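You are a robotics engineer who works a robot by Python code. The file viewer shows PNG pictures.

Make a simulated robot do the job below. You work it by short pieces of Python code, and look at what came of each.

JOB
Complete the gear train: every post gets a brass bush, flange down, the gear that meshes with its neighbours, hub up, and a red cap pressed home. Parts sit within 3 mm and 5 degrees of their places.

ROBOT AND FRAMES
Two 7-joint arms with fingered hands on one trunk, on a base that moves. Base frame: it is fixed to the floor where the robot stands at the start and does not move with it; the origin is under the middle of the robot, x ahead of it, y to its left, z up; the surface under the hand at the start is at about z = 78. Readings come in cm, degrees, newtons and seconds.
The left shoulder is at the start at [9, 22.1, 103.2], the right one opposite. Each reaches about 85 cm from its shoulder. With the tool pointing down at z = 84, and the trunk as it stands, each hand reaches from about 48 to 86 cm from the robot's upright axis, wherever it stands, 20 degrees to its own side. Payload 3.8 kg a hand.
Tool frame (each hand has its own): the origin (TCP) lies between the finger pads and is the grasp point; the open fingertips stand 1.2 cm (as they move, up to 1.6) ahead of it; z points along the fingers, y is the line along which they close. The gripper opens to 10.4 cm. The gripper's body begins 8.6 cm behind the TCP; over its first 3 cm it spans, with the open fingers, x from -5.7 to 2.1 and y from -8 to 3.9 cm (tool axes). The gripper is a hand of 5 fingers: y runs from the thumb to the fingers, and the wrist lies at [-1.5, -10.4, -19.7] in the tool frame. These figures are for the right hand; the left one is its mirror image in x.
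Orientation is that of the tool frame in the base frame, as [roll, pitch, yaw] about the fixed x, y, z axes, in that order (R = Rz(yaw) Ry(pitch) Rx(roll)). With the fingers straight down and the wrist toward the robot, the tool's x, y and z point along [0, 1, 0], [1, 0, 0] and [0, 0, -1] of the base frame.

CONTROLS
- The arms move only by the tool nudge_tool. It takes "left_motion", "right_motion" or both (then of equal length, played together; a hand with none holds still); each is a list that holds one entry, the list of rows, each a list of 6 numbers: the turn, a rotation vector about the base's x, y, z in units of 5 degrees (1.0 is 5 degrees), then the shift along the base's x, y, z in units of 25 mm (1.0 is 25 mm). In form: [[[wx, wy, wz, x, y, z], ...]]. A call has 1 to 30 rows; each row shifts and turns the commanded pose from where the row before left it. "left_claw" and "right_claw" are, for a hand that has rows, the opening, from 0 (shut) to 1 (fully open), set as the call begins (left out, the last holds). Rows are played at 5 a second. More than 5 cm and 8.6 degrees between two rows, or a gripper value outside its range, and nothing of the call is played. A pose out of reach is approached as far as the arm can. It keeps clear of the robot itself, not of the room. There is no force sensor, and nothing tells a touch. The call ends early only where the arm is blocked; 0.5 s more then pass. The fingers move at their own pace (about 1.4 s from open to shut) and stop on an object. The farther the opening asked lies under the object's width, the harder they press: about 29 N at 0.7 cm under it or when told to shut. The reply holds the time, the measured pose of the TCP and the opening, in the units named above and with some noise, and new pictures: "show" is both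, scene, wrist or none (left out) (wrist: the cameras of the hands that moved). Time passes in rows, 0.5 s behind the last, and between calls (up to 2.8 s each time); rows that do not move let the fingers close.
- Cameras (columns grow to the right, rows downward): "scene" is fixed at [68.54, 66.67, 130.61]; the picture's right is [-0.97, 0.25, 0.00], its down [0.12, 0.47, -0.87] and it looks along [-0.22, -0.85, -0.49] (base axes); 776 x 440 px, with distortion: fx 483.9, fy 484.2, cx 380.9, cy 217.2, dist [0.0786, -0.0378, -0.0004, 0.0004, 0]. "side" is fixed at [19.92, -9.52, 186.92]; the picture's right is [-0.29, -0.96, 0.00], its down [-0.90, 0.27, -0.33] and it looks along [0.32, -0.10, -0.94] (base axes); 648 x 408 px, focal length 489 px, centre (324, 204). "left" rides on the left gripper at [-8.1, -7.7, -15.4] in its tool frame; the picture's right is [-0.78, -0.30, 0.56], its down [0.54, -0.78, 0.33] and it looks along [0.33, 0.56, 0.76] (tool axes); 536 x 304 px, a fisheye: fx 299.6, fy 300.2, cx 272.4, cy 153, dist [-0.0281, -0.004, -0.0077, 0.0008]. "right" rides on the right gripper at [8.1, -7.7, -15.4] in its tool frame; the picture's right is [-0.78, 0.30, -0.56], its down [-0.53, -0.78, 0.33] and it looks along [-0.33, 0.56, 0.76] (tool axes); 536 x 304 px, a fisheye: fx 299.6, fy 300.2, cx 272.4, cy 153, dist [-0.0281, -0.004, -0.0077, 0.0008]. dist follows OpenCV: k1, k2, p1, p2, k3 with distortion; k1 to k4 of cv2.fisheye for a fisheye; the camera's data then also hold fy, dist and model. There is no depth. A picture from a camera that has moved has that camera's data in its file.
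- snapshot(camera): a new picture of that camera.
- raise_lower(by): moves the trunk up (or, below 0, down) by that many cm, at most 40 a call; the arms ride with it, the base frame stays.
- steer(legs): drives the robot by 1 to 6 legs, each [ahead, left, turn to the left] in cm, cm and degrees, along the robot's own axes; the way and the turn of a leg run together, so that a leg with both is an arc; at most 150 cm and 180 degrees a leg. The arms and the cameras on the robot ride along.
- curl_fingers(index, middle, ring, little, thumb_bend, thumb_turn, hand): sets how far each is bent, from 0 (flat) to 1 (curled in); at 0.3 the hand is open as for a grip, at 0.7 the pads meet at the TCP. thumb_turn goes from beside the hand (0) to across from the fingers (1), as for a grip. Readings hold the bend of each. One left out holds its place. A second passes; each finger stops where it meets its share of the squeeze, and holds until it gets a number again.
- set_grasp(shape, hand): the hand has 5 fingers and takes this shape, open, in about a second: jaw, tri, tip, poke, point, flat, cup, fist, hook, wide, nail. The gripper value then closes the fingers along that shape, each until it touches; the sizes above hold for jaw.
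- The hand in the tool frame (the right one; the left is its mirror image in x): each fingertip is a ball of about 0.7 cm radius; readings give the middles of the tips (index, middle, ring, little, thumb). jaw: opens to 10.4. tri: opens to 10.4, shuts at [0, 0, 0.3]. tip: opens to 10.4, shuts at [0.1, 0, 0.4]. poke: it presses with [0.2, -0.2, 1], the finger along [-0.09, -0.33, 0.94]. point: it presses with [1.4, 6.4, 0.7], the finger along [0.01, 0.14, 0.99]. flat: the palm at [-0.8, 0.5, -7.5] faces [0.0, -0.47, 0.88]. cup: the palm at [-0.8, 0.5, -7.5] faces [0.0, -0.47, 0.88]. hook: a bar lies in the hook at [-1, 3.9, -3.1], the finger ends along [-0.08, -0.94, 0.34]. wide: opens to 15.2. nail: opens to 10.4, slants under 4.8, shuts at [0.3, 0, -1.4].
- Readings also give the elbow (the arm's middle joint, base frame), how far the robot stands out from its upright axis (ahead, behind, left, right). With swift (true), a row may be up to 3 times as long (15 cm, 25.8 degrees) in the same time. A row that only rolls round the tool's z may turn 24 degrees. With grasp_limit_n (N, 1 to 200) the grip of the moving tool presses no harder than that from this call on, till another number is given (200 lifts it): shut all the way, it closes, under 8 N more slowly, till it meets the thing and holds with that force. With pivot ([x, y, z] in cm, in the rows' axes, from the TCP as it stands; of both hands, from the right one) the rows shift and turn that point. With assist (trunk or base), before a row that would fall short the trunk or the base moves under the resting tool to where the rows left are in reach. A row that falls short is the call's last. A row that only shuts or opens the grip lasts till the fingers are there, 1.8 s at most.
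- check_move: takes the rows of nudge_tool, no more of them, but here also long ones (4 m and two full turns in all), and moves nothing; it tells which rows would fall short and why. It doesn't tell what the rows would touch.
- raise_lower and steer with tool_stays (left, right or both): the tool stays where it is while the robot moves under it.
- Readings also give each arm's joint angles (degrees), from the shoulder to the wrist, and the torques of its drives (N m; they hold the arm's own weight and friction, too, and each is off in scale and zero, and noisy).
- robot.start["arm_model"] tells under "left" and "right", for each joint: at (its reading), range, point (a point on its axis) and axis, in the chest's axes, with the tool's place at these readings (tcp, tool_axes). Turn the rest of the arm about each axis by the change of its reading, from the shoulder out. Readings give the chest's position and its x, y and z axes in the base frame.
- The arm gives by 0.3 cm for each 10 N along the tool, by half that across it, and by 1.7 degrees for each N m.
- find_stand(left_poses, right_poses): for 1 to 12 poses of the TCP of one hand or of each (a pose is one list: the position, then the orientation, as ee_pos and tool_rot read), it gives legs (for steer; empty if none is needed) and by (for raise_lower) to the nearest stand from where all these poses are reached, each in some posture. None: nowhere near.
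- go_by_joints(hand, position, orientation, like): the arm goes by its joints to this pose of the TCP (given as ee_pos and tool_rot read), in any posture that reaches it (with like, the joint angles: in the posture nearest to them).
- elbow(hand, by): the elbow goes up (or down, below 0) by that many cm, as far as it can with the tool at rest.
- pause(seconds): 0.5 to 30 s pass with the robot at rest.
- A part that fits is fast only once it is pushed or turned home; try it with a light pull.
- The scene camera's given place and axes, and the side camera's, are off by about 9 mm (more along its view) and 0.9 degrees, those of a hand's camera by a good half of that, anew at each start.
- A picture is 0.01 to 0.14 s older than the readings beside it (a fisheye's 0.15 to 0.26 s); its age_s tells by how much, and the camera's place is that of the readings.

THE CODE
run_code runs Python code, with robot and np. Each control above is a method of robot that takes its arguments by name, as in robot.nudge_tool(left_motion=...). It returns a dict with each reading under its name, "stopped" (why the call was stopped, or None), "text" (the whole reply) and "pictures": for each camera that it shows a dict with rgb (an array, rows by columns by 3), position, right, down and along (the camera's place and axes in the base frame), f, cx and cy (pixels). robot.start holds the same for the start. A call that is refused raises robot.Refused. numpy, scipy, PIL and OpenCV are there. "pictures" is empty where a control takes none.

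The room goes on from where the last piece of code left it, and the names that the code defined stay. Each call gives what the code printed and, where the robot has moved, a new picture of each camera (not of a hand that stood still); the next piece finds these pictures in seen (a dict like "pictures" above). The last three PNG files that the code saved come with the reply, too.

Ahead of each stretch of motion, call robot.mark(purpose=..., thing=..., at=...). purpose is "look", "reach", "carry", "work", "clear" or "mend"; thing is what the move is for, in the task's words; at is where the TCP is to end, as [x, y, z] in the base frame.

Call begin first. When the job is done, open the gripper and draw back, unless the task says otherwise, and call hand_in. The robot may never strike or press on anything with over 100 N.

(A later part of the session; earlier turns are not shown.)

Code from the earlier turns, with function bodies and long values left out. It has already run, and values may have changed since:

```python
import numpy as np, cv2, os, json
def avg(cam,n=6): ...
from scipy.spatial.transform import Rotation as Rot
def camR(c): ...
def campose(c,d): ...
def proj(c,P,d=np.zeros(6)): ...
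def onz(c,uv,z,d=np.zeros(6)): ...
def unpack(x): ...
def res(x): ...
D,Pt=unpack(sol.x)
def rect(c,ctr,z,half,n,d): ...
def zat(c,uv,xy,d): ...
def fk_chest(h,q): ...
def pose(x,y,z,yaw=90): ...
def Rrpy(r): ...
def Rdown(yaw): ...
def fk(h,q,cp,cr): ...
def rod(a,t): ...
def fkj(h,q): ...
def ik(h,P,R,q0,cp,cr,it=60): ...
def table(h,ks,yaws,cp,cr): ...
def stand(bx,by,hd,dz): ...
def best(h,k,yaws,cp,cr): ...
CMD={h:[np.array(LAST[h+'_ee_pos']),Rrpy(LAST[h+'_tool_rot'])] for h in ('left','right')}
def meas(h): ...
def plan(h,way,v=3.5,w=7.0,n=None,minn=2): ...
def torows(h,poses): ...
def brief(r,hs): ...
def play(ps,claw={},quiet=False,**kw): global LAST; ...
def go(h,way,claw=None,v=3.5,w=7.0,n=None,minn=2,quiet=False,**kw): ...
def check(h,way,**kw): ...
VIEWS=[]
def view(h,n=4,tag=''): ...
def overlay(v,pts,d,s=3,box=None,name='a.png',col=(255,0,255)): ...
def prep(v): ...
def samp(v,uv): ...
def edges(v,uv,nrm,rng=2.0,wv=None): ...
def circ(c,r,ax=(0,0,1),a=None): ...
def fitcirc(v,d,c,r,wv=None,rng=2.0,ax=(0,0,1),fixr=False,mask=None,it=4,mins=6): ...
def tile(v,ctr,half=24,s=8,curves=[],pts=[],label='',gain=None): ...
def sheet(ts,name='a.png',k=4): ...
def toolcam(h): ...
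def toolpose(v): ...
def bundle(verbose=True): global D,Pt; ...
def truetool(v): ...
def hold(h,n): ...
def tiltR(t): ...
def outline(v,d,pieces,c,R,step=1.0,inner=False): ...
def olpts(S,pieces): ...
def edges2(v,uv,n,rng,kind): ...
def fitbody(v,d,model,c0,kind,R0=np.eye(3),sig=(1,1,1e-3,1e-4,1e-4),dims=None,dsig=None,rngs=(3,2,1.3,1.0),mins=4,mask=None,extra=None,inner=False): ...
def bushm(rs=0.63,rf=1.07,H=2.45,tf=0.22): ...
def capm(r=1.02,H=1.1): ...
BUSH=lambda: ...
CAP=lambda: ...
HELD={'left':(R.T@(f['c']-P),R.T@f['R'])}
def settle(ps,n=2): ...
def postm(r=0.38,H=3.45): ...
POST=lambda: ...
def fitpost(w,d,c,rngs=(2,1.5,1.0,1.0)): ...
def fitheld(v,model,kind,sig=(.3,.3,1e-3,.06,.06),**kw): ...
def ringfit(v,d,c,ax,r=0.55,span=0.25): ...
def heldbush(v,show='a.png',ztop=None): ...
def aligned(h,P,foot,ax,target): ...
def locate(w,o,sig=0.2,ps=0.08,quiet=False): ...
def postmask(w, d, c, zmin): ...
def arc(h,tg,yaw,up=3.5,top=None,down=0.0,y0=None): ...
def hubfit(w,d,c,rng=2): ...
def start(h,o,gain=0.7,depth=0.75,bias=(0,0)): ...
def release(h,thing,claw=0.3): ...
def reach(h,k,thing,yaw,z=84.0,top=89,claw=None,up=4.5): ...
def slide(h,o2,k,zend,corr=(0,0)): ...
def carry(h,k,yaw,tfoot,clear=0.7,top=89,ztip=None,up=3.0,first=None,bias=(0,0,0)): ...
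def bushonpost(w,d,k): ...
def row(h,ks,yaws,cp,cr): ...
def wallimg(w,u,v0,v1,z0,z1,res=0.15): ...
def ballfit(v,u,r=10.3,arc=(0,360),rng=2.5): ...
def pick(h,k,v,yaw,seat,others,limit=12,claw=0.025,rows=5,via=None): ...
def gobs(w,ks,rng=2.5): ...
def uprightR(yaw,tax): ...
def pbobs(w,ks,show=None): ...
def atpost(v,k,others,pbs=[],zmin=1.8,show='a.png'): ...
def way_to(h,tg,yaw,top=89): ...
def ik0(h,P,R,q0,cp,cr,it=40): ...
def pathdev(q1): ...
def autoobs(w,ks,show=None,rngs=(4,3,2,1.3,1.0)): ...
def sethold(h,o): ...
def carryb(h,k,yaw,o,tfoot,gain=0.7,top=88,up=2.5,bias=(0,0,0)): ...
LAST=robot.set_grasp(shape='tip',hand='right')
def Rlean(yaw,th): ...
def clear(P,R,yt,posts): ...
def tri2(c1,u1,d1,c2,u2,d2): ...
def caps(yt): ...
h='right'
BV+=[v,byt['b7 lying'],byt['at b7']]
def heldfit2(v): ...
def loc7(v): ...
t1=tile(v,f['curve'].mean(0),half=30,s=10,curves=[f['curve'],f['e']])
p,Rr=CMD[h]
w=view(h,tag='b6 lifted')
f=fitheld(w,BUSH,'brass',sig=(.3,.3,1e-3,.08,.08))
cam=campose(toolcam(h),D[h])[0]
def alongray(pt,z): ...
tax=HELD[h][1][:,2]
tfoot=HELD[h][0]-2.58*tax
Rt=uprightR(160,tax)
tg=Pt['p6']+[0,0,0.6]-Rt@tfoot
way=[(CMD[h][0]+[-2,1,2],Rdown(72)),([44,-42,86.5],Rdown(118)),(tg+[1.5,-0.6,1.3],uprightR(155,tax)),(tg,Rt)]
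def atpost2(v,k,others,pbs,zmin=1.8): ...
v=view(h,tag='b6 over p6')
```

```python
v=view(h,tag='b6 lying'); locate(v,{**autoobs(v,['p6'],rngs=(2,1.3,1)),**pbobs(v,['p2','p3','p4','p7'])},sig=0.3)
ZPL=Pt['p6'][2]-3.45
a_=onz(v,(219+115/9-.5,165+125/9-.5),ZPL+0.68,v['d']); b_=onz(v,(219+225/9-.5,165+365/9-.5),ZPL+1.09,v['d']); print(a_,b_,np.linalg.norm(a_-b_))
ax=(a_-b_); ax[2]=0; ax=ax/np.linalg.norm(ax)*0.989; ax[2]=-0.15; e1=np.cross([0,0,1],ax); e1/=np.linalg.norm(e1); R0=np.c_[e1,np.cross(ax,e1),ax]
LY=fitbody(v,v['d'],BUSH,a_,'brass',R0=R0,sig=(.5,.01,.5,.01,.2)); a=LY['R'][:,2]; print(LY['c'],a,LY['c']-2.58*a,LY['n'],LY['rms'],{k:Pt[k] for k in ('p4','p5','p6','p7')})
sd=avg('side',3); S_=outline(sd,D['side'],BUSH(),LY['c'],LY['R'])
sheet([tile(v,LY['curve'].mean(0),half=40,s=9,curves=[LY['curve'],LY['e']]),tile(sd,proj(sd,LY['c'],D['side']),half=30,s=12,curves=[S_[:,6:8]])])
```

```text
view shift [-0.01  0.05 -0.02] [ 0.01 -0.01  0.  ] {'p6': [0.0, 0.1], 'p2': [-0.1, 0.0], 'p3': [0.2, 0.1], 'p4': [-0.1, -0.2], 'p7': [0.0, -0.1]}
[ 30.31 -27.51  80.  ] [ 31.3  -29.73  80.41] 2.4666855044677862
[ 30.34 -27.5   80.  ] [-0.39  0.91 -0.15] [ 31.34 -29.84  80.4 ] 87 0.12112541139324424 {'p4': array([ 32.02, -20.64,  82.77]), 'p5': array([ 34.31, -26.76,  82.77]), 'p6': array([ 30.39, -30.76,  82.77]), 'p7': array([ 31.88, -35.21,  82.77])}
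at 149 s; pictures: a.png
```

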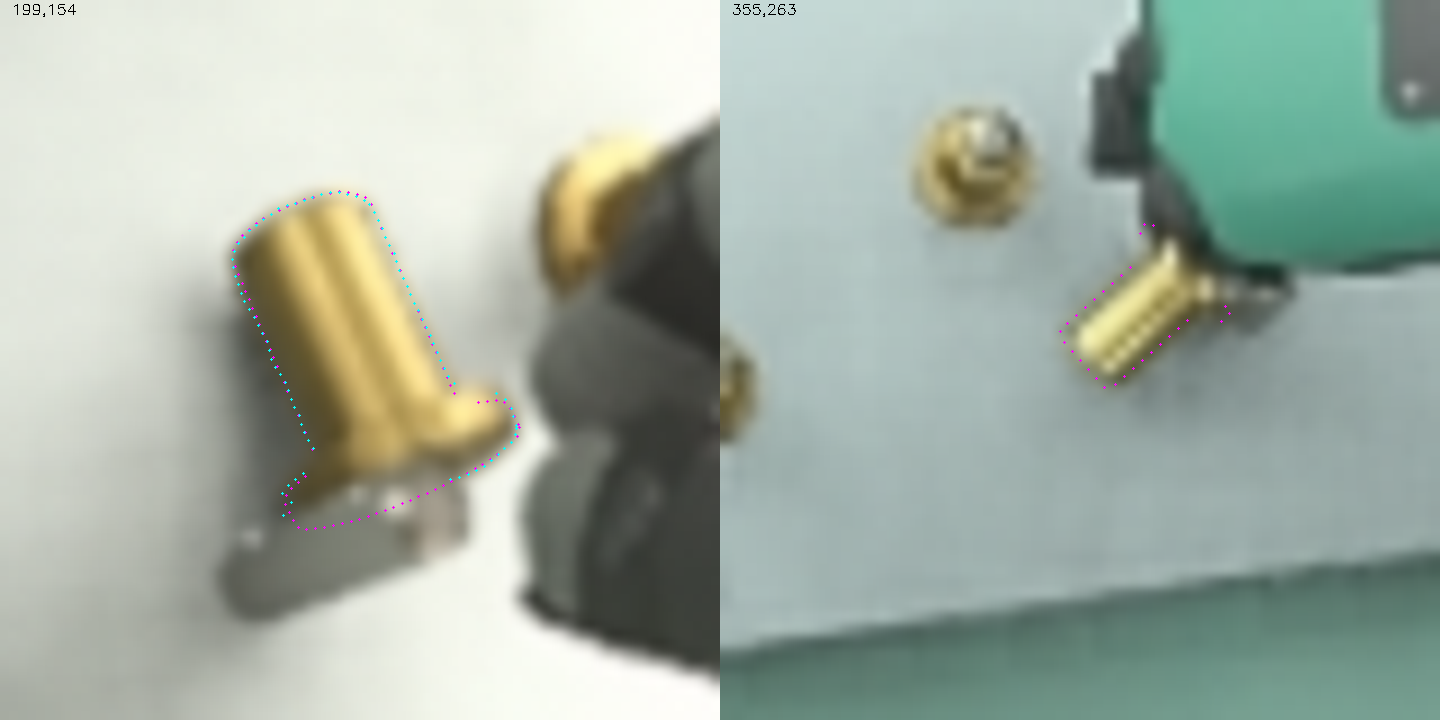

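```python
HASB={'p1','p2','p3','p4','p5','p7'}
def clear(P,R,yt,posts,hand='right',detail=False):
    out={}; mx=np.array([-1 if hand=='left' else 1,1,1]); C=dict(caps(yt)); C['cam']=((8.1,-7.7,-15.4),(8.1,-7.7,-15.4),2.4); C['edge']=((-4.8,1.0,-8.2),(-4.3,-4,-12),1.3); C['rt']=((-2.6,0.6,-3.7),(-2.5,-0.7,-5.5),0.8); C['lt']=((-3.9,0.4,-4.6),(-3.6,-0.8,-6.3),0.8)
    for n,(a_,b_,r_) in C.items():
        X=P+((np.linspace(0,1,12)[:,None]*(np.array(b_)-a_)+a_)*mx)@R.T
        for k in posts:
            if k=='plate': d=X[:,2]-ZPL-r_+(0.15 if n in('i1','t1') else 0)
            else:
                rr=np.linalg.norm(X[:,:2]-Pt[k][:2],axis=1); cy=[(0.38,Pt[k][2])]+([(0.7,ZPL+2.58),(1.1,ZPL+.25)] if k in HASB else [])
                d=np.min([np.hypot(np.maximum(rr-r0,0),np.maximum(X[:,2]-z0,0)) for r0,z0 in cy],0)-r_
            if k not in out or d.min()<out[k][0]: out[k]=(round(float(d.min()),2),n)
    return out
ah=np.r_[a[:2]/np.linalg.norm(a[:2]),0]; yawL=np.degrees(np.arctan2(-ah[1],-ah[0])); print(yawL)
cp=np.array(LAST['chest position']); cr=np.array(LAST['chest axes']).T; qL=np.array(LAST['left_joint angles'])
for th in (35,40):
  for dy in (-10,0,10):
    R=Rlean(yawL+dy,-th); P=LY['c']-1.0*a-R@[-0.08,0,0.35]
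    q,e,m,pts=ik('left',P,R,[100,10,-80,90,80,-70,-60],cp,cr)
    print(th,dy,clear(P,R,1.8,['p3','p4','p5','p6','p7'],'left'),q.round(),round(e,2),pts[3].round())
for y2 in (0,10,20,30):
    R=Rlean(y2,60); P=Pt['p6']+[0,0,0.2]; q,e,m,pts=ik('left',P,R,[100,10,-80,90,80,-70,0],cp,cr)
    print('place',y2,clear(P,R,2.0,['p4','p5','p7','plate'],'left'),q.round(),round(e,2),pts[3].round(),pts[5].round())
```

```text
-66.84665189470662
35 -10 {'p3': (4.34, 'cam'), 'p4': (2.74, 't3'), 'p5': (-0.5, 't2'), 'p6': (1.27, 'i1'), 'p7': (5.19, 'i1')} [  87.   16.  -76.   92.  109.  -67. -104.] 0.0 [30. 16. 94.]
35 0 {'p3': (5.7, 'cam'), 'p4': (2.26, 't3'), 'p5': (-0.14, 't2'), 'p6': (0.97, 'i1'), 'p7': (4.88, 'i1')} [ 85.  19. -76.  98. 102. -60. -91.] 0.0 [30. 17. 93.]
35 10 {'p3': (7.59, 'cam'), 'p4': (1.92, 't3'), 'p5': (0.23, 't2'), 'p6': (0.67, 'i1'), 'p7': (4.57, 'i1')} [ 85.  22. -77. 104.  92. -54. -76.] 0.0 [30. 18. 93.]
40 -10 {'p3': (3.66, 'cam'), 'p4': (2.2, 't3'), 'p5': (-0.45, 't2'), 'p6': (1.26, 'i1'), 'p7': (5.18, 'i1')} [  83.   19.  -74.   95.  108.  -64. -107.] 0.0 [30. 17. 92.]
40 0 {'p3': (5.29, 'cam'), 'p4': (1.76, 't3'), 'p5': (-0.09, 't2'), 'p6': (0.97, 'i1'), 'p7': (4.87, 'i1')} [ 83.  22. -75. 101. 100. -56. -94.] 0.0 [30. 19. 92.]
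40 10 {'p3': (7.4, 'cam'), 'p4': (1.52, 't3'), 'p5': (0.31, 't2'), 'p6': (0.66, 'i1'), 'p7': (4.56, 'i1')} [ 83.  24. -77. 108.  89. -50. -78.] 0.0 [29. 20. 92.]
place 0 {'p4': (5.6, 't3'), 'p5': (1.02, 't2'), 'p7': (0.63, 'i2'), 'plate': (0.99, 'l3')} [ 85.  -2. -72.  51. 128. -81. -15.] 0.0 [29.  6. 93.] [ 48. -20.  92.]
place 10 {'p4': (4.81, 't3'), 'p5': (1.1, 't3'), 'p7': (0.62, 'i2'), 'plate': (0.99, 'l3')} [ 80.   6. -69.  66. 122. -70.  -5.] 0.0 [29. 11. 91.] [ 46. -17.  92.]
place 20 {'p4': (4.16, 't3'), 'p5': (0.97, 'rt'), 'p7': (0.81, 'i2'), 'plate': (0.99, 'l3')} [ 76.  13. -67.  79. 115. -60.   5.] 0.0 [28. 14. 89.] [ 44. -15.  92.]
place 30 {'p4': (3.73, 't3'), 'p5': (0.13, 'rt'), 'p7': (1.18, 'i2'), 'plate': (0.99, 'l3')} [ 73.  19. -67.  90. 106. -49.  18.] 0.0 [28. 17. 88.] [ 41. -13.  92.]
at 149 s; pictures: none, as the robot has not moved
```

```python
robot.mark(purpose='mend',thing='brass bush',at=[30.7,-28.4,80.4])
RP=Rlean(yawL+10,-38); PIN=LY['c']-1.0*a; PP=PIN-RP@[-0.08,0,0.37]
wl=[([45,-6,91],Rlean(10,-8)),([35,-21,89],Rlean(-33,-27)),(PP+[0,0,4.3],RP)]
t=check('left',wl+[(PP,RP)]); print(t)
if t.startswith('every'):
    LAST=robot.set_grasp(shape='tip',hand='left')
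    pl=plan('left',wl); pr=plan('right',[(CMD['right'][0]+[1,-1,3],Rdown(155)),([50,-42,90],Rdown(110)),([57,-45,90],Rdown(92))],n=len(pl)-3)
    r=play({'left':settle(pl),'right':pr},{'left':0.21,'right':0.38}); print(LAST['left_elbow'])
    h='left'; v=view(h,tag='over lying 2'); P,R=toolpose(v); tp={f't{i}':P+R@v['tips'][i] for i in (0,4)}
    overlay(v,{**{k:Pt[k] for k in Pt if k[0]!='b'},**tp,'pin':PIN},D[h])
```

```text
every row is in reach
left fingertips at the last pose, as now bent (base frame): [[28.0, -29.4, 79.6], [28.8, -30.6, 80.7], [30.4, -26.7, 86.4], [30.8, -27.1, 87.6], [33.1, -26.8, 80.2]]
t=154.6 left pos [30.55, -28.16, 84.78] rot [179.9, -38.1, -56.5] err [-0.09  0.11 -0.02] gap 2.13 q [85.1, 22.2, -71.3, 108.1, 90.3, -56.7, -73.3]
   tips [0.04, 1.73, 0.39] [0.88, -0.39, -4.7] [0.03, -1.89, 0.34] tq [12.9, -1.73, 8.72, 3.45, 0.29, 0.81, 0.03] chest [-4.7, -6.78, 104.09]
t=154.6 right pos [57.09, -45.07, 89.94] rot [179.9, 0.0, 92.4] err [ 0.09 -0.07 -0.06] gap 3.51 q [98.4, 44.2, -63.6, 69.4, 70.0, -70.4, 10.7]
   tips [0.01, 2.59, 0.37] [-0.98, -0.43, -4.73] [0.02, -2.7, 0.32] tq [19.36, 1.54, 9.33, 0.14, -0.07, 0.79, 0.0] chest [-4.7, -6.78, 104.09]
[30.24, 18.81, 93.37]
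at 155 s; pictures: scene, right, left, side, a.png
```

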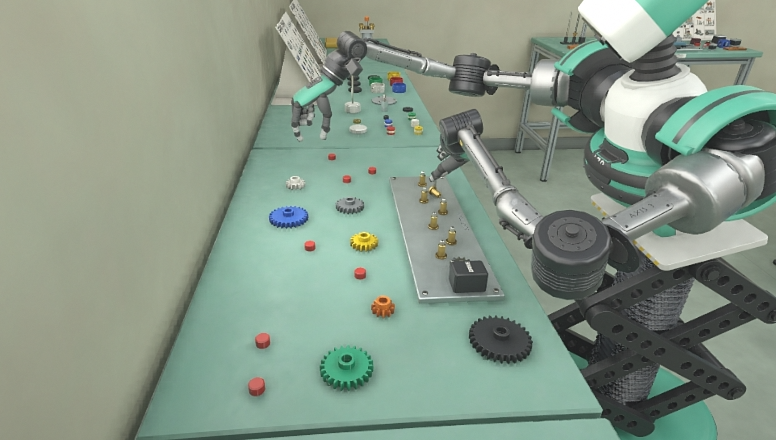

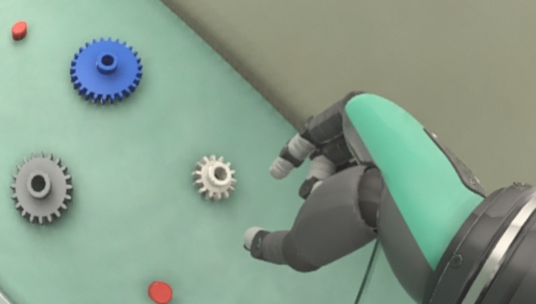

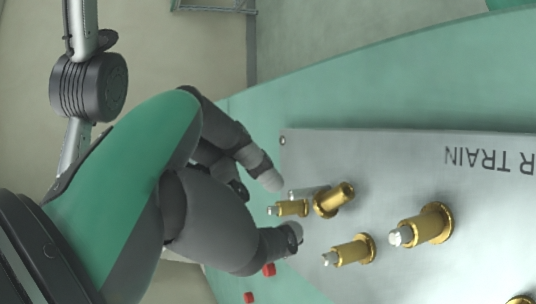

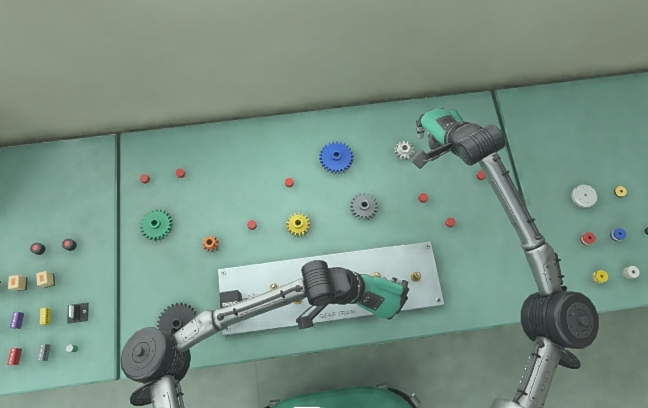

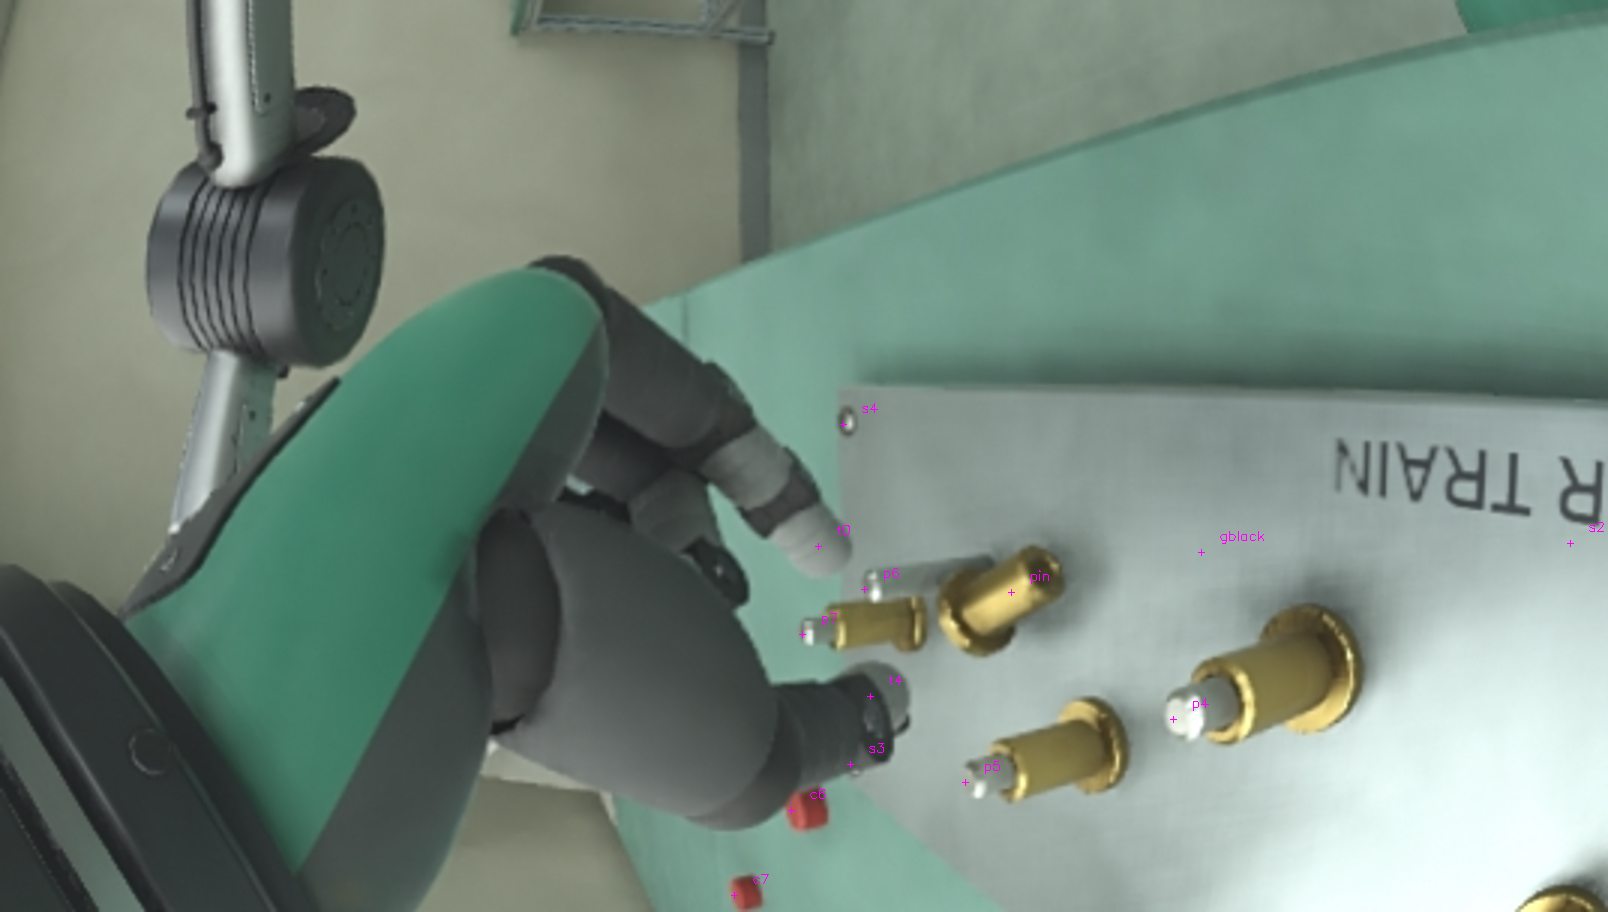

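```python
v['obs']={**pbobs(v,['p4','p5','p7'],'b.png'),**autoobs(v,['c6','c7'],rngs=(3,2,1.3,1))}; v['sig']=0.3; v['ps']=0.1
byt={w['tag']:w for w in VIEWS}; BV+=[v,byt['b6 lying'],byt['b7 at p7']]; bundle(False); ZPL=Pt['p6'][2]-3.45
print(D['left'],np.degrees(D['left'][3:]),camR(v)@v['dn'][:3],Pt['p6'])
fs=[]
for w in (byt['b6 lying'],v):
    c0=LY['c'].copy(); c0[2]=ZPL+0.68
    f=fitbody(w,w['d'],BUSH,c0,'brass',R0=LY['R'],sig=(.5,.01,.5,.01,.2)); print(f['c'],f['R'][:,2],f['n'],f['rms']); fs.append(f)
LC=fs[0]['c']*0.5+fs[1]['c']*0.5; a=fs[0]['R'][:,2]; PIN=LC-1.0*a
P,R=truetool(v); PP=PIN-R@[-0.03,-0.05,0.38]; print(P,PP,clear(PP,R,1.8,['p5','p6','plate'],'left'))
p=CMD[h][0]+(PP-P)
r=play({h:settle(plan(h,[(p,CMD[h][1])],v=1.0))}); print(LAST['left_elbow'])
v=view(h,tag='at lying 2'); locate(v,{**pbobs(v,['p4','p7']),**autoobs(v,['c7'],rngs=(2,1.3,1))},sig=0.3)
f=fitbody(v,v['d'],BUSH,LC,'brass',R0=LY['R'],sig=(.5,.01,.5,.01,.2)); P,R=truetool(v); print(f['c'],f['R'][:,2],'pinch point in tool',R.T@(f['c']-f['R'][:,2]-P),P)
sheet([tile(v,proj(v,P,v['d']),half=60,s=9,curves=[f['curve'],f['e']])])
```

```text
[-0.36  0.36  0.67 -0.    0.   -0.01] [-0.11  0.05 -0.44] [ 0.06 -0.07 -0.01] [ 30.39 -30.75  82.76]
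[ 30.35 -27.5   79.99] [-0.39  0.91 -0.15] 87 0.11973535768807307
[ 30.33 -27.46  79.98] [-0.38  0.91 -0.16] 118 0.16181639361313502
[ 30.55 -28.16  84.78] [ 30.57 -28.24  80.46] {'p5': (0.37, 't2'), 'p6': (0.74, 'i1'), 'plate': (0.12, 'i1')}
t=156.4 left pos [30.58, -28.37, 80.33] rot [179.9, -38.1, -56.4] err [-0.08 -0.02 -0.14] gap 2.13 q [80.7, 22.6, -73.9, 106.8, 87.3, -53.7, -76.6]
   tips [0.04, 1.73, 0.39] [0.88, -0.39, -4.7] [0.03, -1.89, 0.34] tq [12.86, -3.2, 8.09, 4.1, 0.33, 0.66, 0.05] chest [-4.7, -6.77, 104.09]
[29.02, 18.79, 91.32]
view shift [-0.04  0.07 -0.04] [-0.05 -0.06 -0.07] {'p4': [0.1, -0.1], 'p7': [-1.3, 0.1], 'c7': [0.1, 0.0]}
[ 30.32 -27.54  79.99] [-0.39  0.91 -0.15] pinch point in tool [-0.02 -0.03  0.47] [ 30.54 -28.24  80.52]
at 156 s; pictures: scene, left, side, b.png, a.png
```

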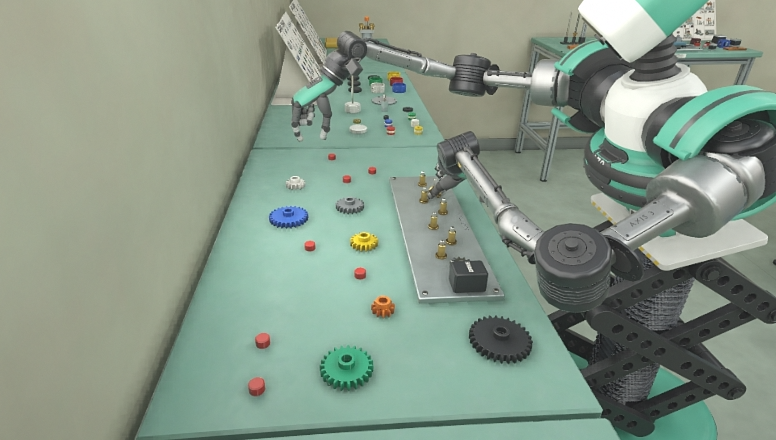

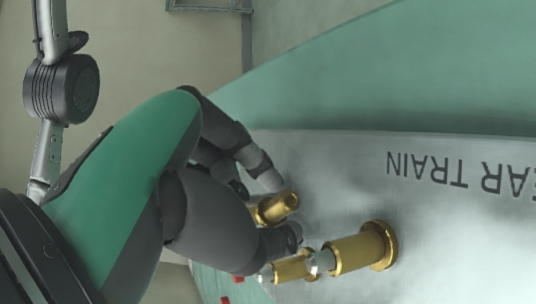

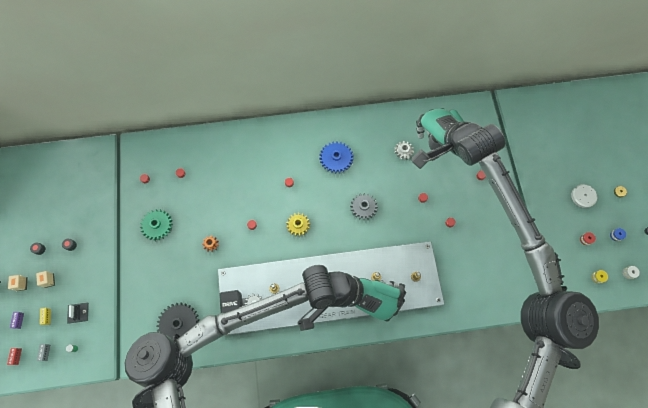

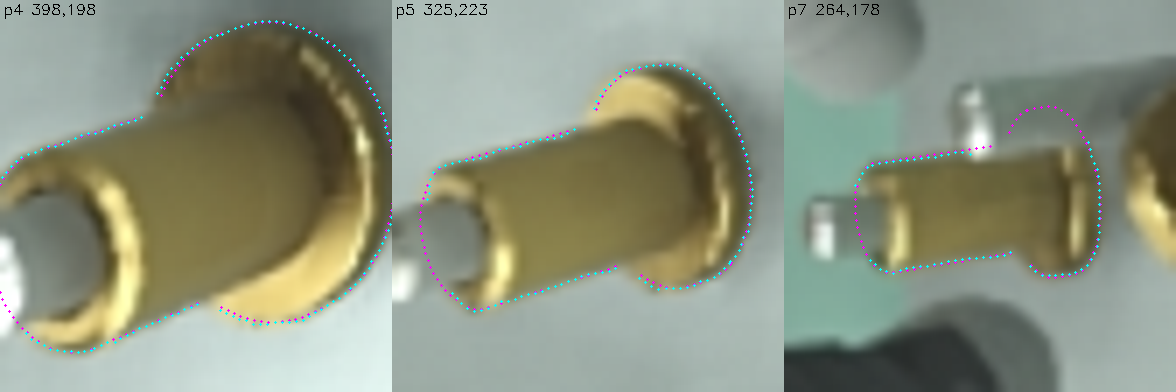

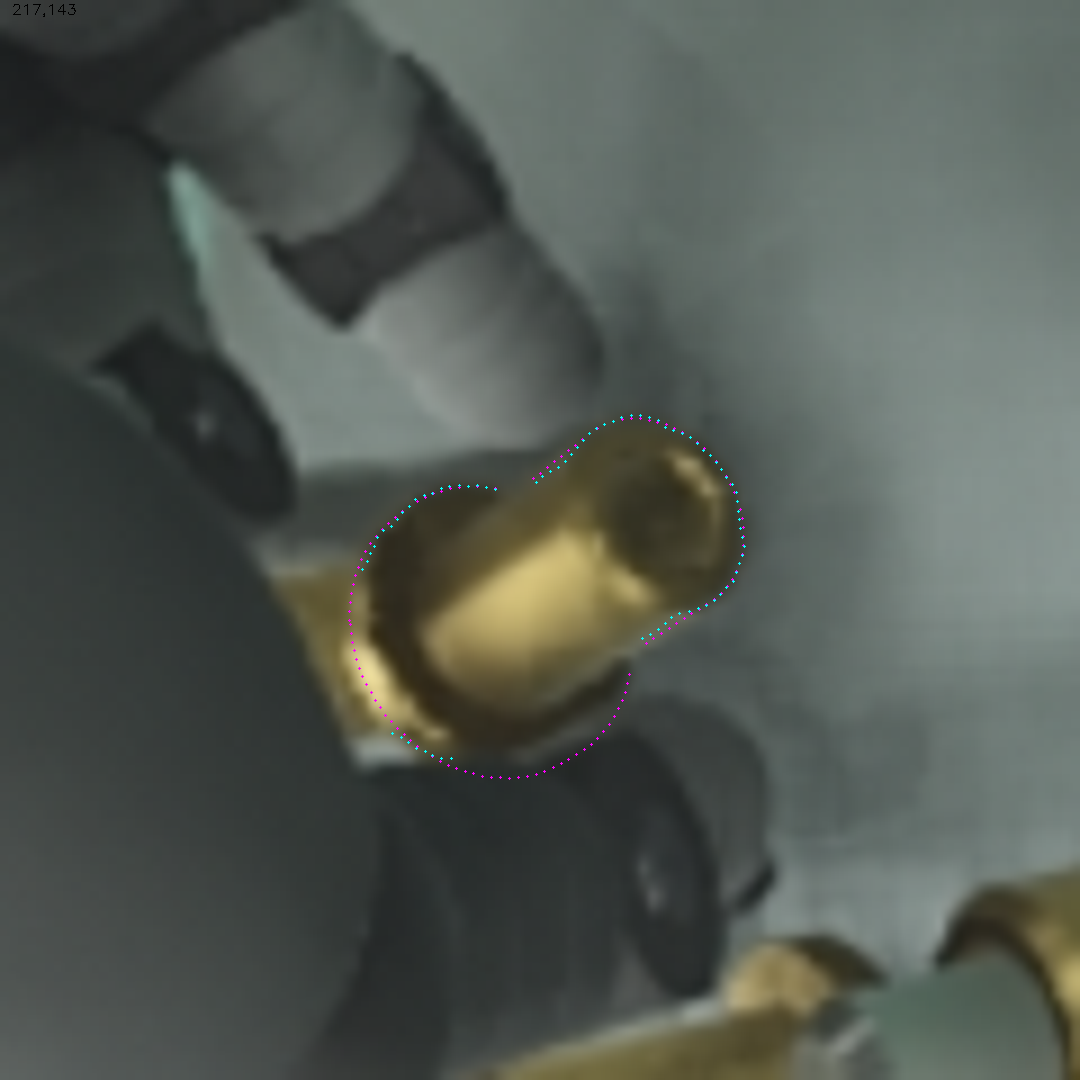

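```python
p=CMD[h][0]+[0,0,-0.08]
r=play({h:[(p,CMD[h][1])]*7},{h:0.0},grasp_limit_n=6)
w=view(h,tag='lying held 2'); locate(w,{**pbobs(w,['p4']),**autoobs(w,['c7'],rngs=(2,1.3,1))},sig=0.3)
f=fitbody(w,w['d'],BUSH,f['c'],'brass',R0=f['R'],sig=(.5,.03,.5,.03,.2)); P,R=truetool(w); print(f['c'],f['R'][:,2],'top in tool',R.T@(f['c']-P),R.T@f['R'][:,2],f['n'],f['rms'])
HELD[h]=(R.T@(f['c']-P),R.T@f['R']); t1=tile(w,proj(w,P,w['d']),half=45,s=8,curves=[f['curve'],f['e']])
p,Rr=CMD[h]; r=play({h:[(p+[0,0,z]+0.15*z*ah,Rr) for z in (0.3,0.8,1.3,1.5,1.5,1.5)]})
w=view(h,tag='lying lifted 2'); locate(w,{**pbobs(w,['p4']),**autoobs(w,['c7'],rngs=(2,1.3,1))},sig=0.3)
f=fitheld(w,BUSH,'brass',sig=(.1,.1,.1,.1,.1)); print(f['tool'][0],f['tool'][1][:,2],f['n'],f['rms'])
P,R=truetool(w); sheet([t1,tile(w,proj(w,P,w['d']),half=45,s=8,curves=[f['curve'],f['e']])])
```

```text
t=158.5 left pos [30.56, -28.39, 80.35] rot [179.8, -38.1, -56.4] err [-0.1  -0.04 -0.04] gap 1.06 q [80.7, 22.6, -73.8, 106.8, 87.4, -53.7, -76.6]
   tips [-0.1, 1.2, 0.39] [0.89, -0.28, -5.64] [0.08, -1.2, 0.33] tq [12.08, -2.03, 7.58, 3.66, 0.28, 0.29, 0.01] chest [-4.71, -6.78, 104.09]
view shift [-0.03  0.02 -0.05] [-0.07 -0.   -0.02] {'p4': [0.0, -0.0], 'c7': [-0.0, 0.1]}
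[ 30.17 -27.59  79.98] [-0.46  0.88 -0.13] top in tool [-0.95 -0.08 -0.07] [-0.86 -0.1  -0.51] 69 0.10638123314771669
t=160.2 left pos [30.52, -28.1, 81.92] rot [179.9, -38.1, -56.4] err [-0.05  0.04  0.03] gap 1.0 q [81.9, 22.7, -72.7, 107.7, 88.1, -55.0, -75.2]
   tips [-0.06, 1.27, 0.39] [0.87, -0.42, -5.39] [0.03, -1.32, 0.31] tq [13.2, -3.21, 8.7, 3.54, 0.45, 0.78, -0.02] chest [-4.69, -6.78, 104.08]
view shift [ 0.01  0.03 -0.06] [0.06 0.04 0.  ] {'p4': [0.0, 0.0], 'c7': [0.0, -0.1]}
[-0.91 -0.05 -0.1 ] [-0.82 -0.08 -0.57] 67 0.13506327081603525
at 160 s; pictures: scene, left, side, a.png
```

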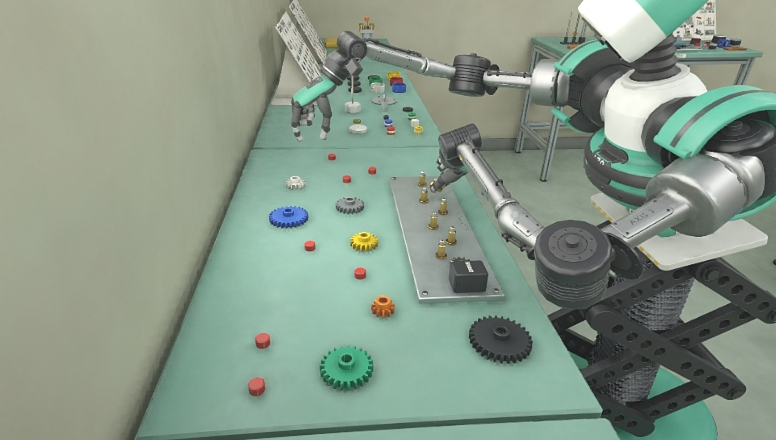

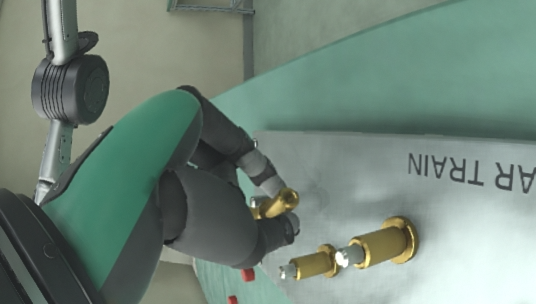

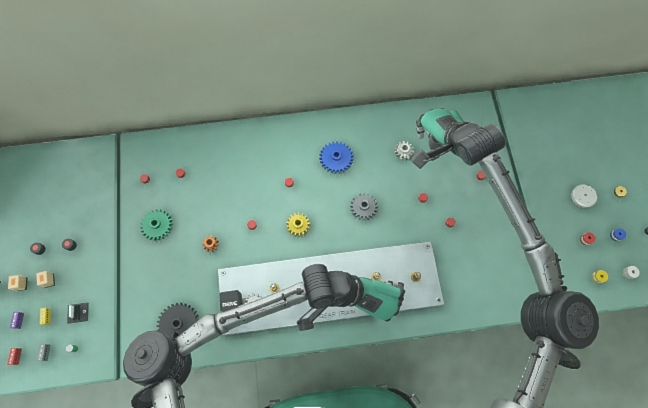

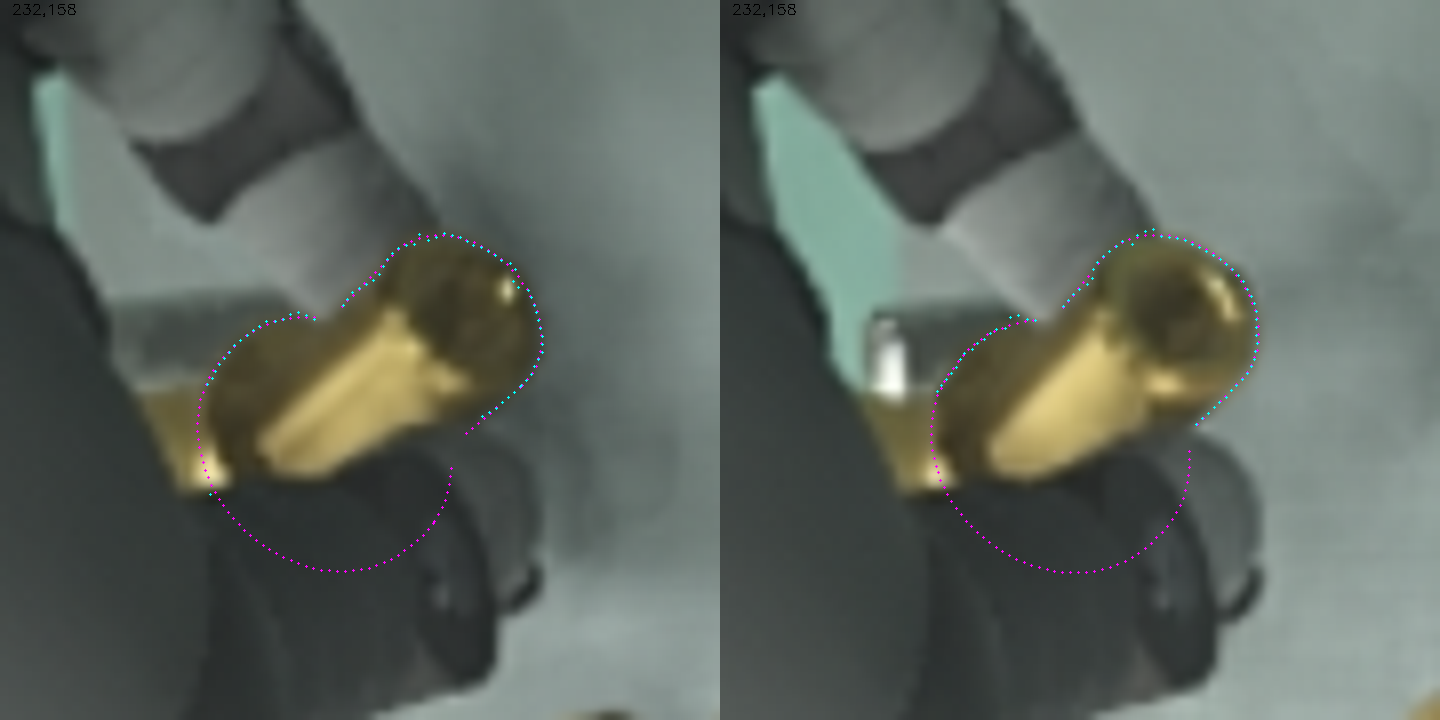

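```python
HELD[h]=f['tool']; ttop=HELD[h][0]; tax=HELD[h][1][:,2]; tfoot=ttop-2.58*tax
R1=Rlean(8,55); Rt=Rot.align_vectors([[0,0,1]],[R1@tax])[0].as_matrix()@R1; print(Rot.from_matrix(Rt).as_euler('xyz',degrees=True))
tg=Pt['p6']+[0,0,1.6]-Rt@tfoot; p,R=CMD[h]
print(clear(tg-[0,0,3.1],Rt,2.0,['p4','p5','p7','plate'],'left'),tg)
way=[(p+[0,0,3],R),([31,-29,88],Rlean(-35,-8)),([31,-30,88],Rlean(-12,28)),(tg,Rt)]
t=check(h,way+[(tg-[0,0,3.2],Rt)]); print(t)
if t.startswith('every'):
    r=play({h:settle(plan(h,way,v=2.5,w=6.5))}); print(LAST['left_elbow'])
    v=view(h,tag='b6 over p6 L'); overlay(v,{k:Pt[k] for k in Pt if k[0]!='b'},D[h])
```

```text
[-172.27   54.86   14.33]
{'p4': (5.48, 't3'), 'p5': (1.47, 't2'), 'p7': (0.5, 'i2'), 'plate': (1.41, 'l3')} [ 30.83 -30.68  86.14]
every row is in reach
left fingertips at the last pose, as now bent (base frame): [[30.5, -32.0, 82.7], [35.6, -29.8, 85.3], [37.1, -29.3, 84.4], [38.2, -29.0, 83.8], [30.3, -29.4, 82.9]]
t=164.8 left pos [30.68, -30.7, 86.06] rot [-172.2, 54.8, 14.5] err [-0.15 -0.02 -0.08] gap 1.0 q [85.7, 4.6, -68.6, 66.2, 118.2, -74.4, 0.5]
   tips [-0.06, 1.27, 0.39] [0.87, -0.42, -5.39] [0.03, -1.32, 0.31] tq [15.85, -3.13, 7.7, 4.23, 0.97, 0.25, -0.12] chest [-4.69, -6.93, 104.1]
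[29.78, 9.49, 93.72]
at 165 s; pictures: scene, left, side, a.png
```

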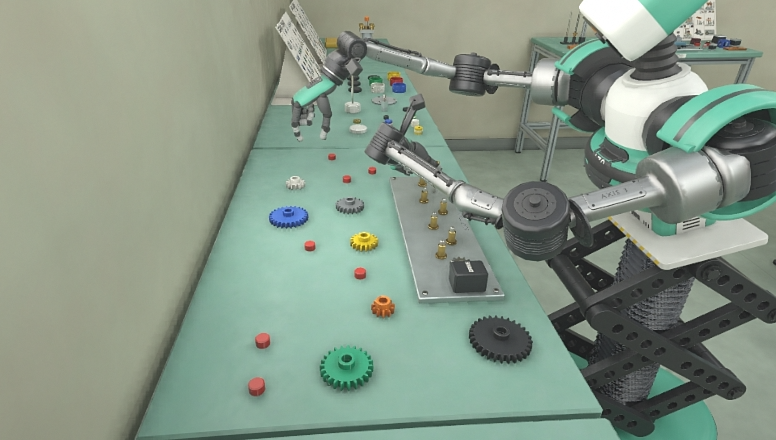

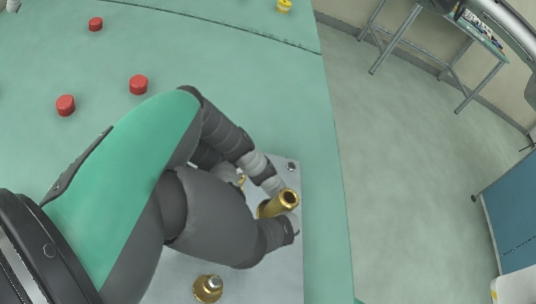

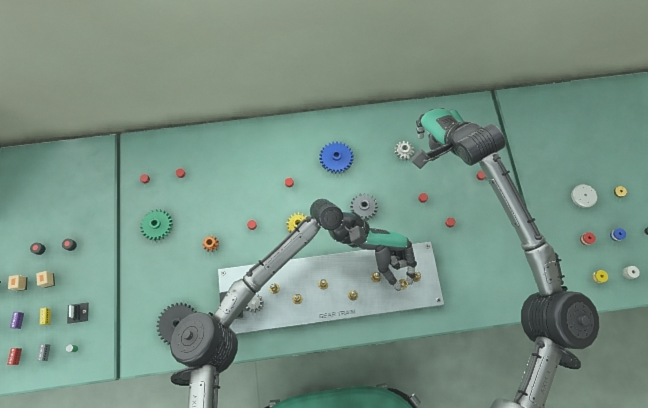

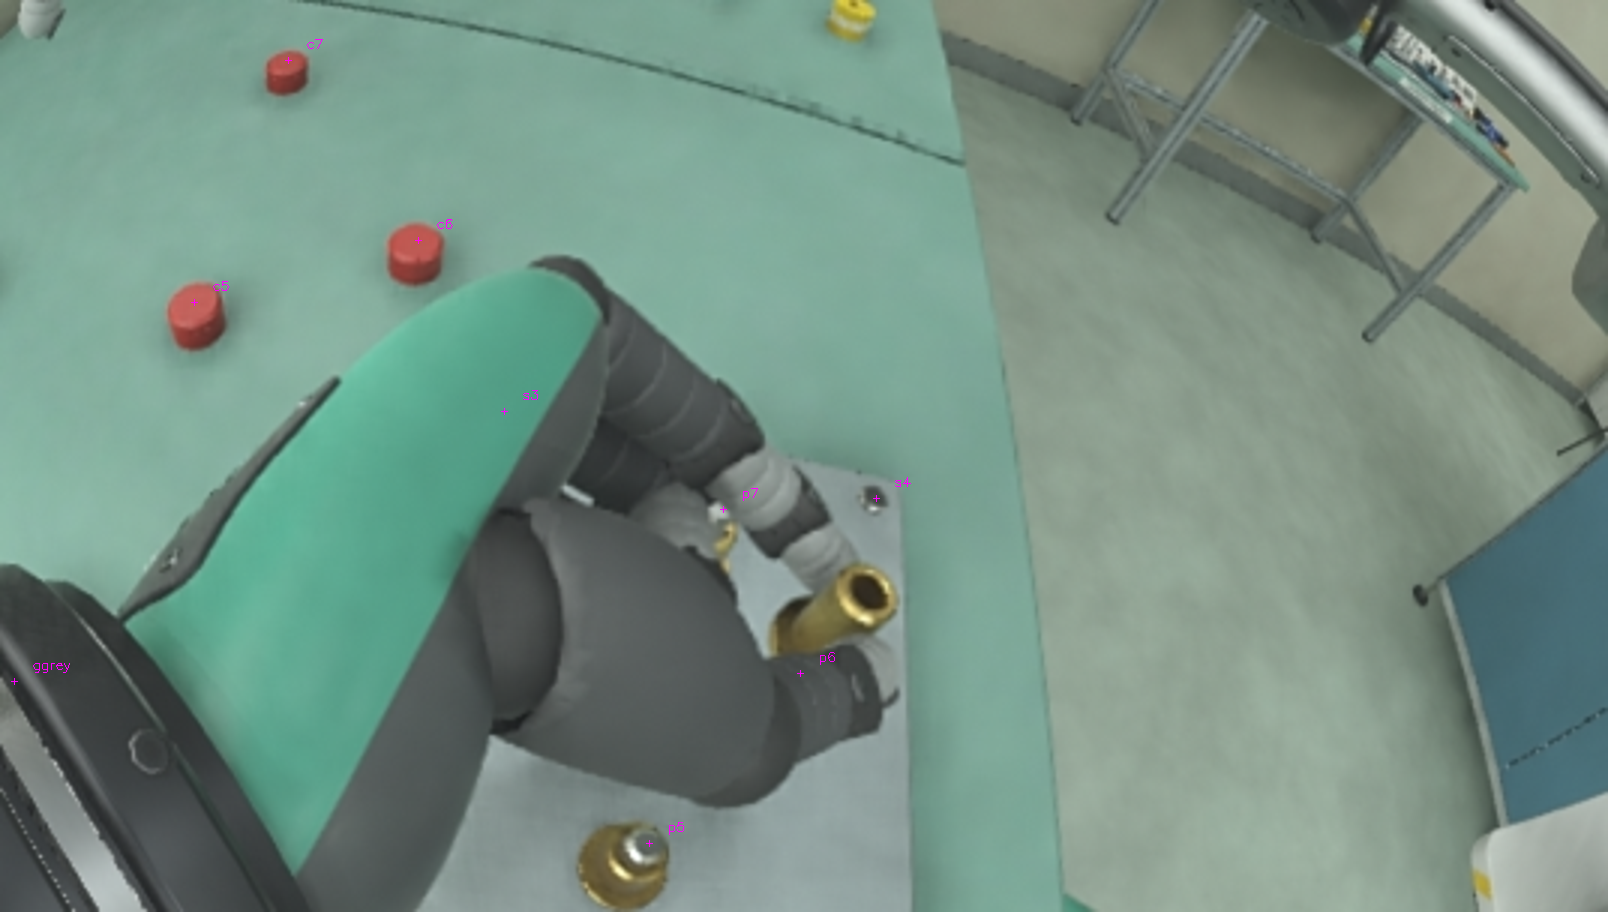

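```python
def loc6(v):
    ob={**autoobs(v,['c5','c6','c7'],rngs=(3,2,1.3,1)),**pbobs(v,['p5'])}; locate(v,ob,sig=0.25,ps=0.12)
def sidecheck(f):
    sd=avg('side',5); off=np.mean([fitbody(sd,D['side'],BUSH,Pt[k]-[0,0,.87],'brass',rngs=(1.5,1,1))['c']-Pt[k] for k in ('p4','p3')],0)
    tp=ringfit(sd,D['side'],f['c'],f['R'][:,2],r=0.55,span=0.3); print('side offset',off[:2],'ring in side',(tp-f['c'])[:2])
    return tile(sd,proj(sd,f['c'],D['side']),half=20,s=18,curves=[proj(sd,circ(f['c'],0.69,f['R'][:,2]),D['side']),proj(sd,circ(f['foot'],1.1,f['R'][:,2]),D['side'])])
loc6(v); f=heldfit2(v); P,R=truetool(v); t0=tile(v,proj(v,P,v['d']),half=40,s=9,curves=[f['curve'],f['e']]); sidecheck(f)
HELD[h]=(HELD[h][0],f['tool'][1])
p,R=aligned(h,P,f['foot'],f['R'][:,2],Pt['p6']+[0,0,0.45])
r=play({h:settle(plan(h,[(p,R)],v=0.8))})
v=view(h,tag='b6 at p6 L'); loc6(v); f=heldfit2(v); print(Pt['p6']); P,R=truetool(v)
sheet([tile(v,proj(v,P,v['d']),half=40,s=9,curves=[f['curve'],f['e']]),sidecheck(f)])
```

```text
view shift [-0.06  0.01  0.03] [-0.01  0.01  0.  ] {'c5': [-0.1, -0.0], 'c6': [0.2, 0.1], 'c7': [-0.0, -0.0], 'p5': [0.0, -0.0]}
tool [-0.9  -0.08 -0.09] [-0.82 -0.11 -0.56] top [ 30.4  -30.76  87.06] foot [ 30.44 -30.84  84.49] lean [-0.99  1.94] 69 0.14
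side offset [-0.04 -0.  ] ring in side [-0.05 -0.16]
t=165.8 left pos [30.82, -30.71, 84.65] rot [-168.6, 55.1, 17.4] err [ 0.01 -0.06 -0.2 ] gap 1.0 q [85.2, 3.8, -69.4, 64.3, 117.7, -75.2, 0.6]
   tips [-0.06, 1.27, 0.39] [0.87, -0.42, -5.39] [0.03, -1.32, 0.31] tq [15.57, -4.06, 7.66, 4.24, 0.98, 0.21, -0.09] chest [-4.69, -6.93, 104.1]
view shift [ 0.01 -0.07  0.01] [0.01 0.02 0.03] {'c5': [-0.1, 0.0], 'c6': [0.2, 0.0], 'c7': [-0.0, -0.0], 'p5': [-0.0, -0.0]}
tool [-0.91 -0.08 -0.09] [-0.84 -0.1  -0.53] top [ 30.4  -30.66  85.73] foot [ 30.49 -30.62  83.15] lean [-1.9  -0.98] 68 0.11
[ 30.39 -30.75  82.76]
side offset [-0.04 -0.01] ring in side [ 0.02 -0.11]
at 166 s; pictures: scene, left, side, a.png
```

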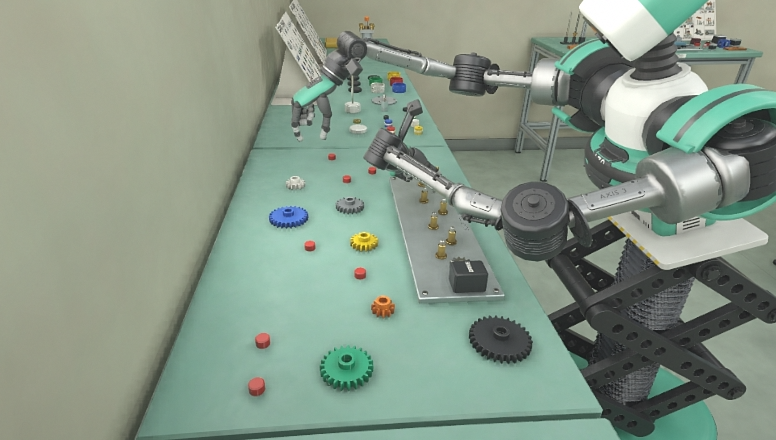

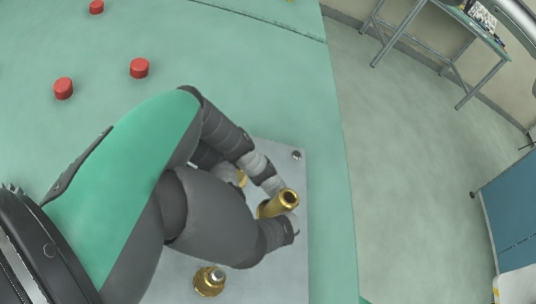

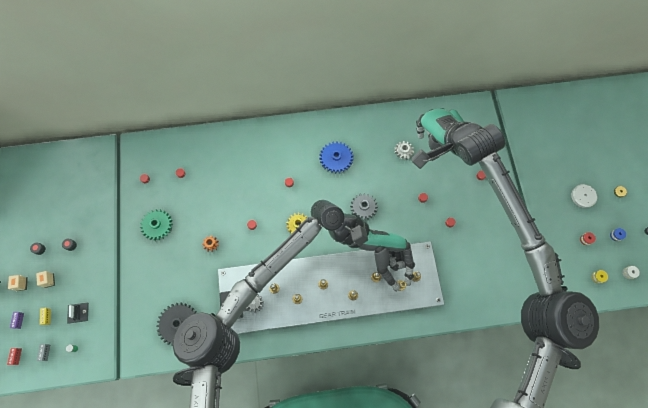

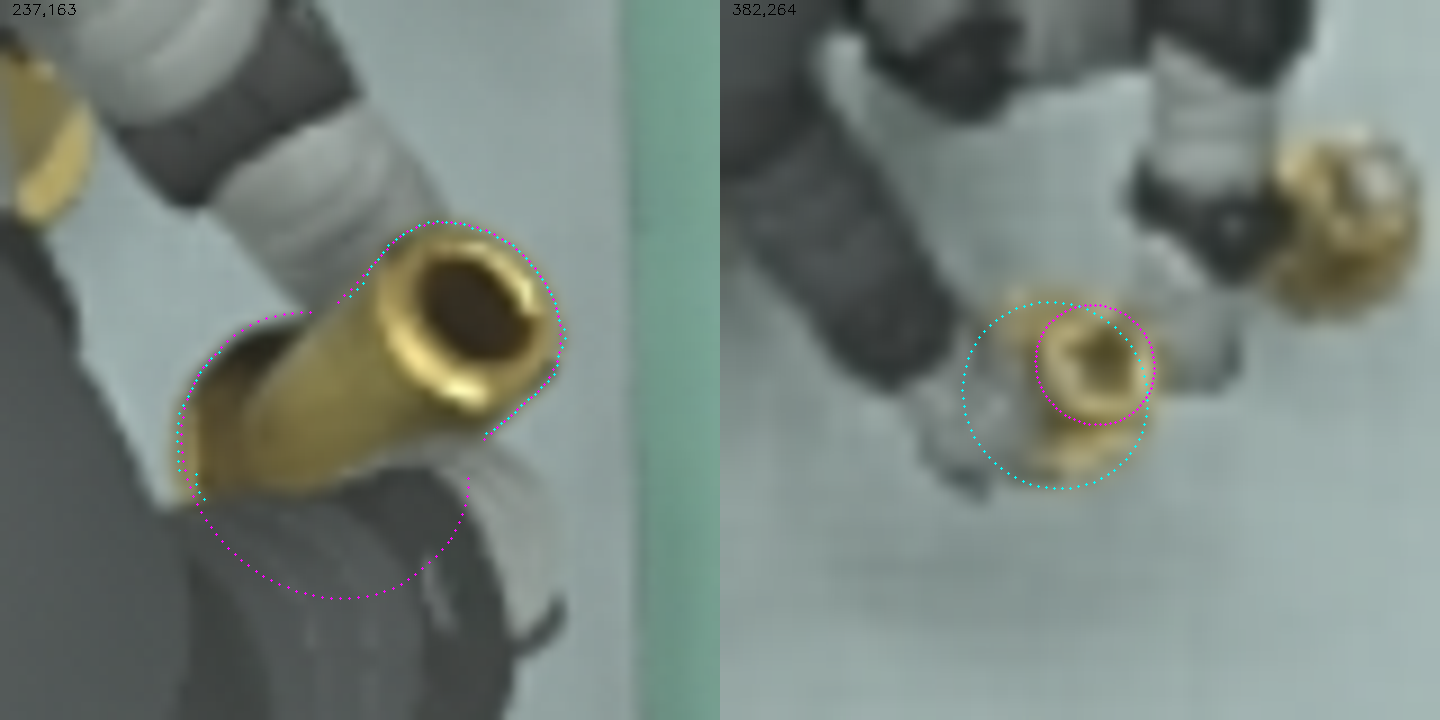

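```python
import inspect
h='left'
robot.mark(purpose='carry',thing='brass bush',at=[30.7,-30.8,83.0])
p,R=CMD[h]; p=p+[-0.10,-0.08,0]
r=play({h:settle([(p-[0,0,z],R) for z in (0.1,0.28,0.46,0.64,0.85,1.1)],1)})
v=view('left',tag='b on p6 start'); loc6(v); f=heldfit2(v)
sheet([tile(v,f['curve'].mean(0),half=60,s=5,curves=[f['curve']])],'a.png')
```

```text
t=167.3 left pos [30.65, -30.65, 83.86] rot [-168.6, 55.1, 17.4] err [-0.06  0.08  0.11] gap 0.99 q [85.3, 4.0, -71.0, 64.4, 118.7, -74.1, -0.2]
   tips [-0.06, 1.27, 0.39] [0.87, -0.42, -5.39] [0.03, -1.32, 0.31] tq [15.61, -3.18, 7.36, 4.49, 0.94, 0.25, -0.01] chest [-4.73, -6.81, 103.89]
view shift [0.21 0.05 0.19] [ 0.04 -0.1  -0.01] {'c5': [-0.3, 0.0], 'c6': [0.2, 0.0], 'c7': [-0.0, -0.0], 'p5': [-0.0, -0.0]}
tool [-0.89 -0.07 -0.11] [-0.83 -0.09 -0.56] top [ 30.33 -30.84  84.84] foot [ 30.33 -30.77  82.26] lean [-0.21 -1.48] 67 0.1
at 167 s; pictures: scene, left, side, a.png
```

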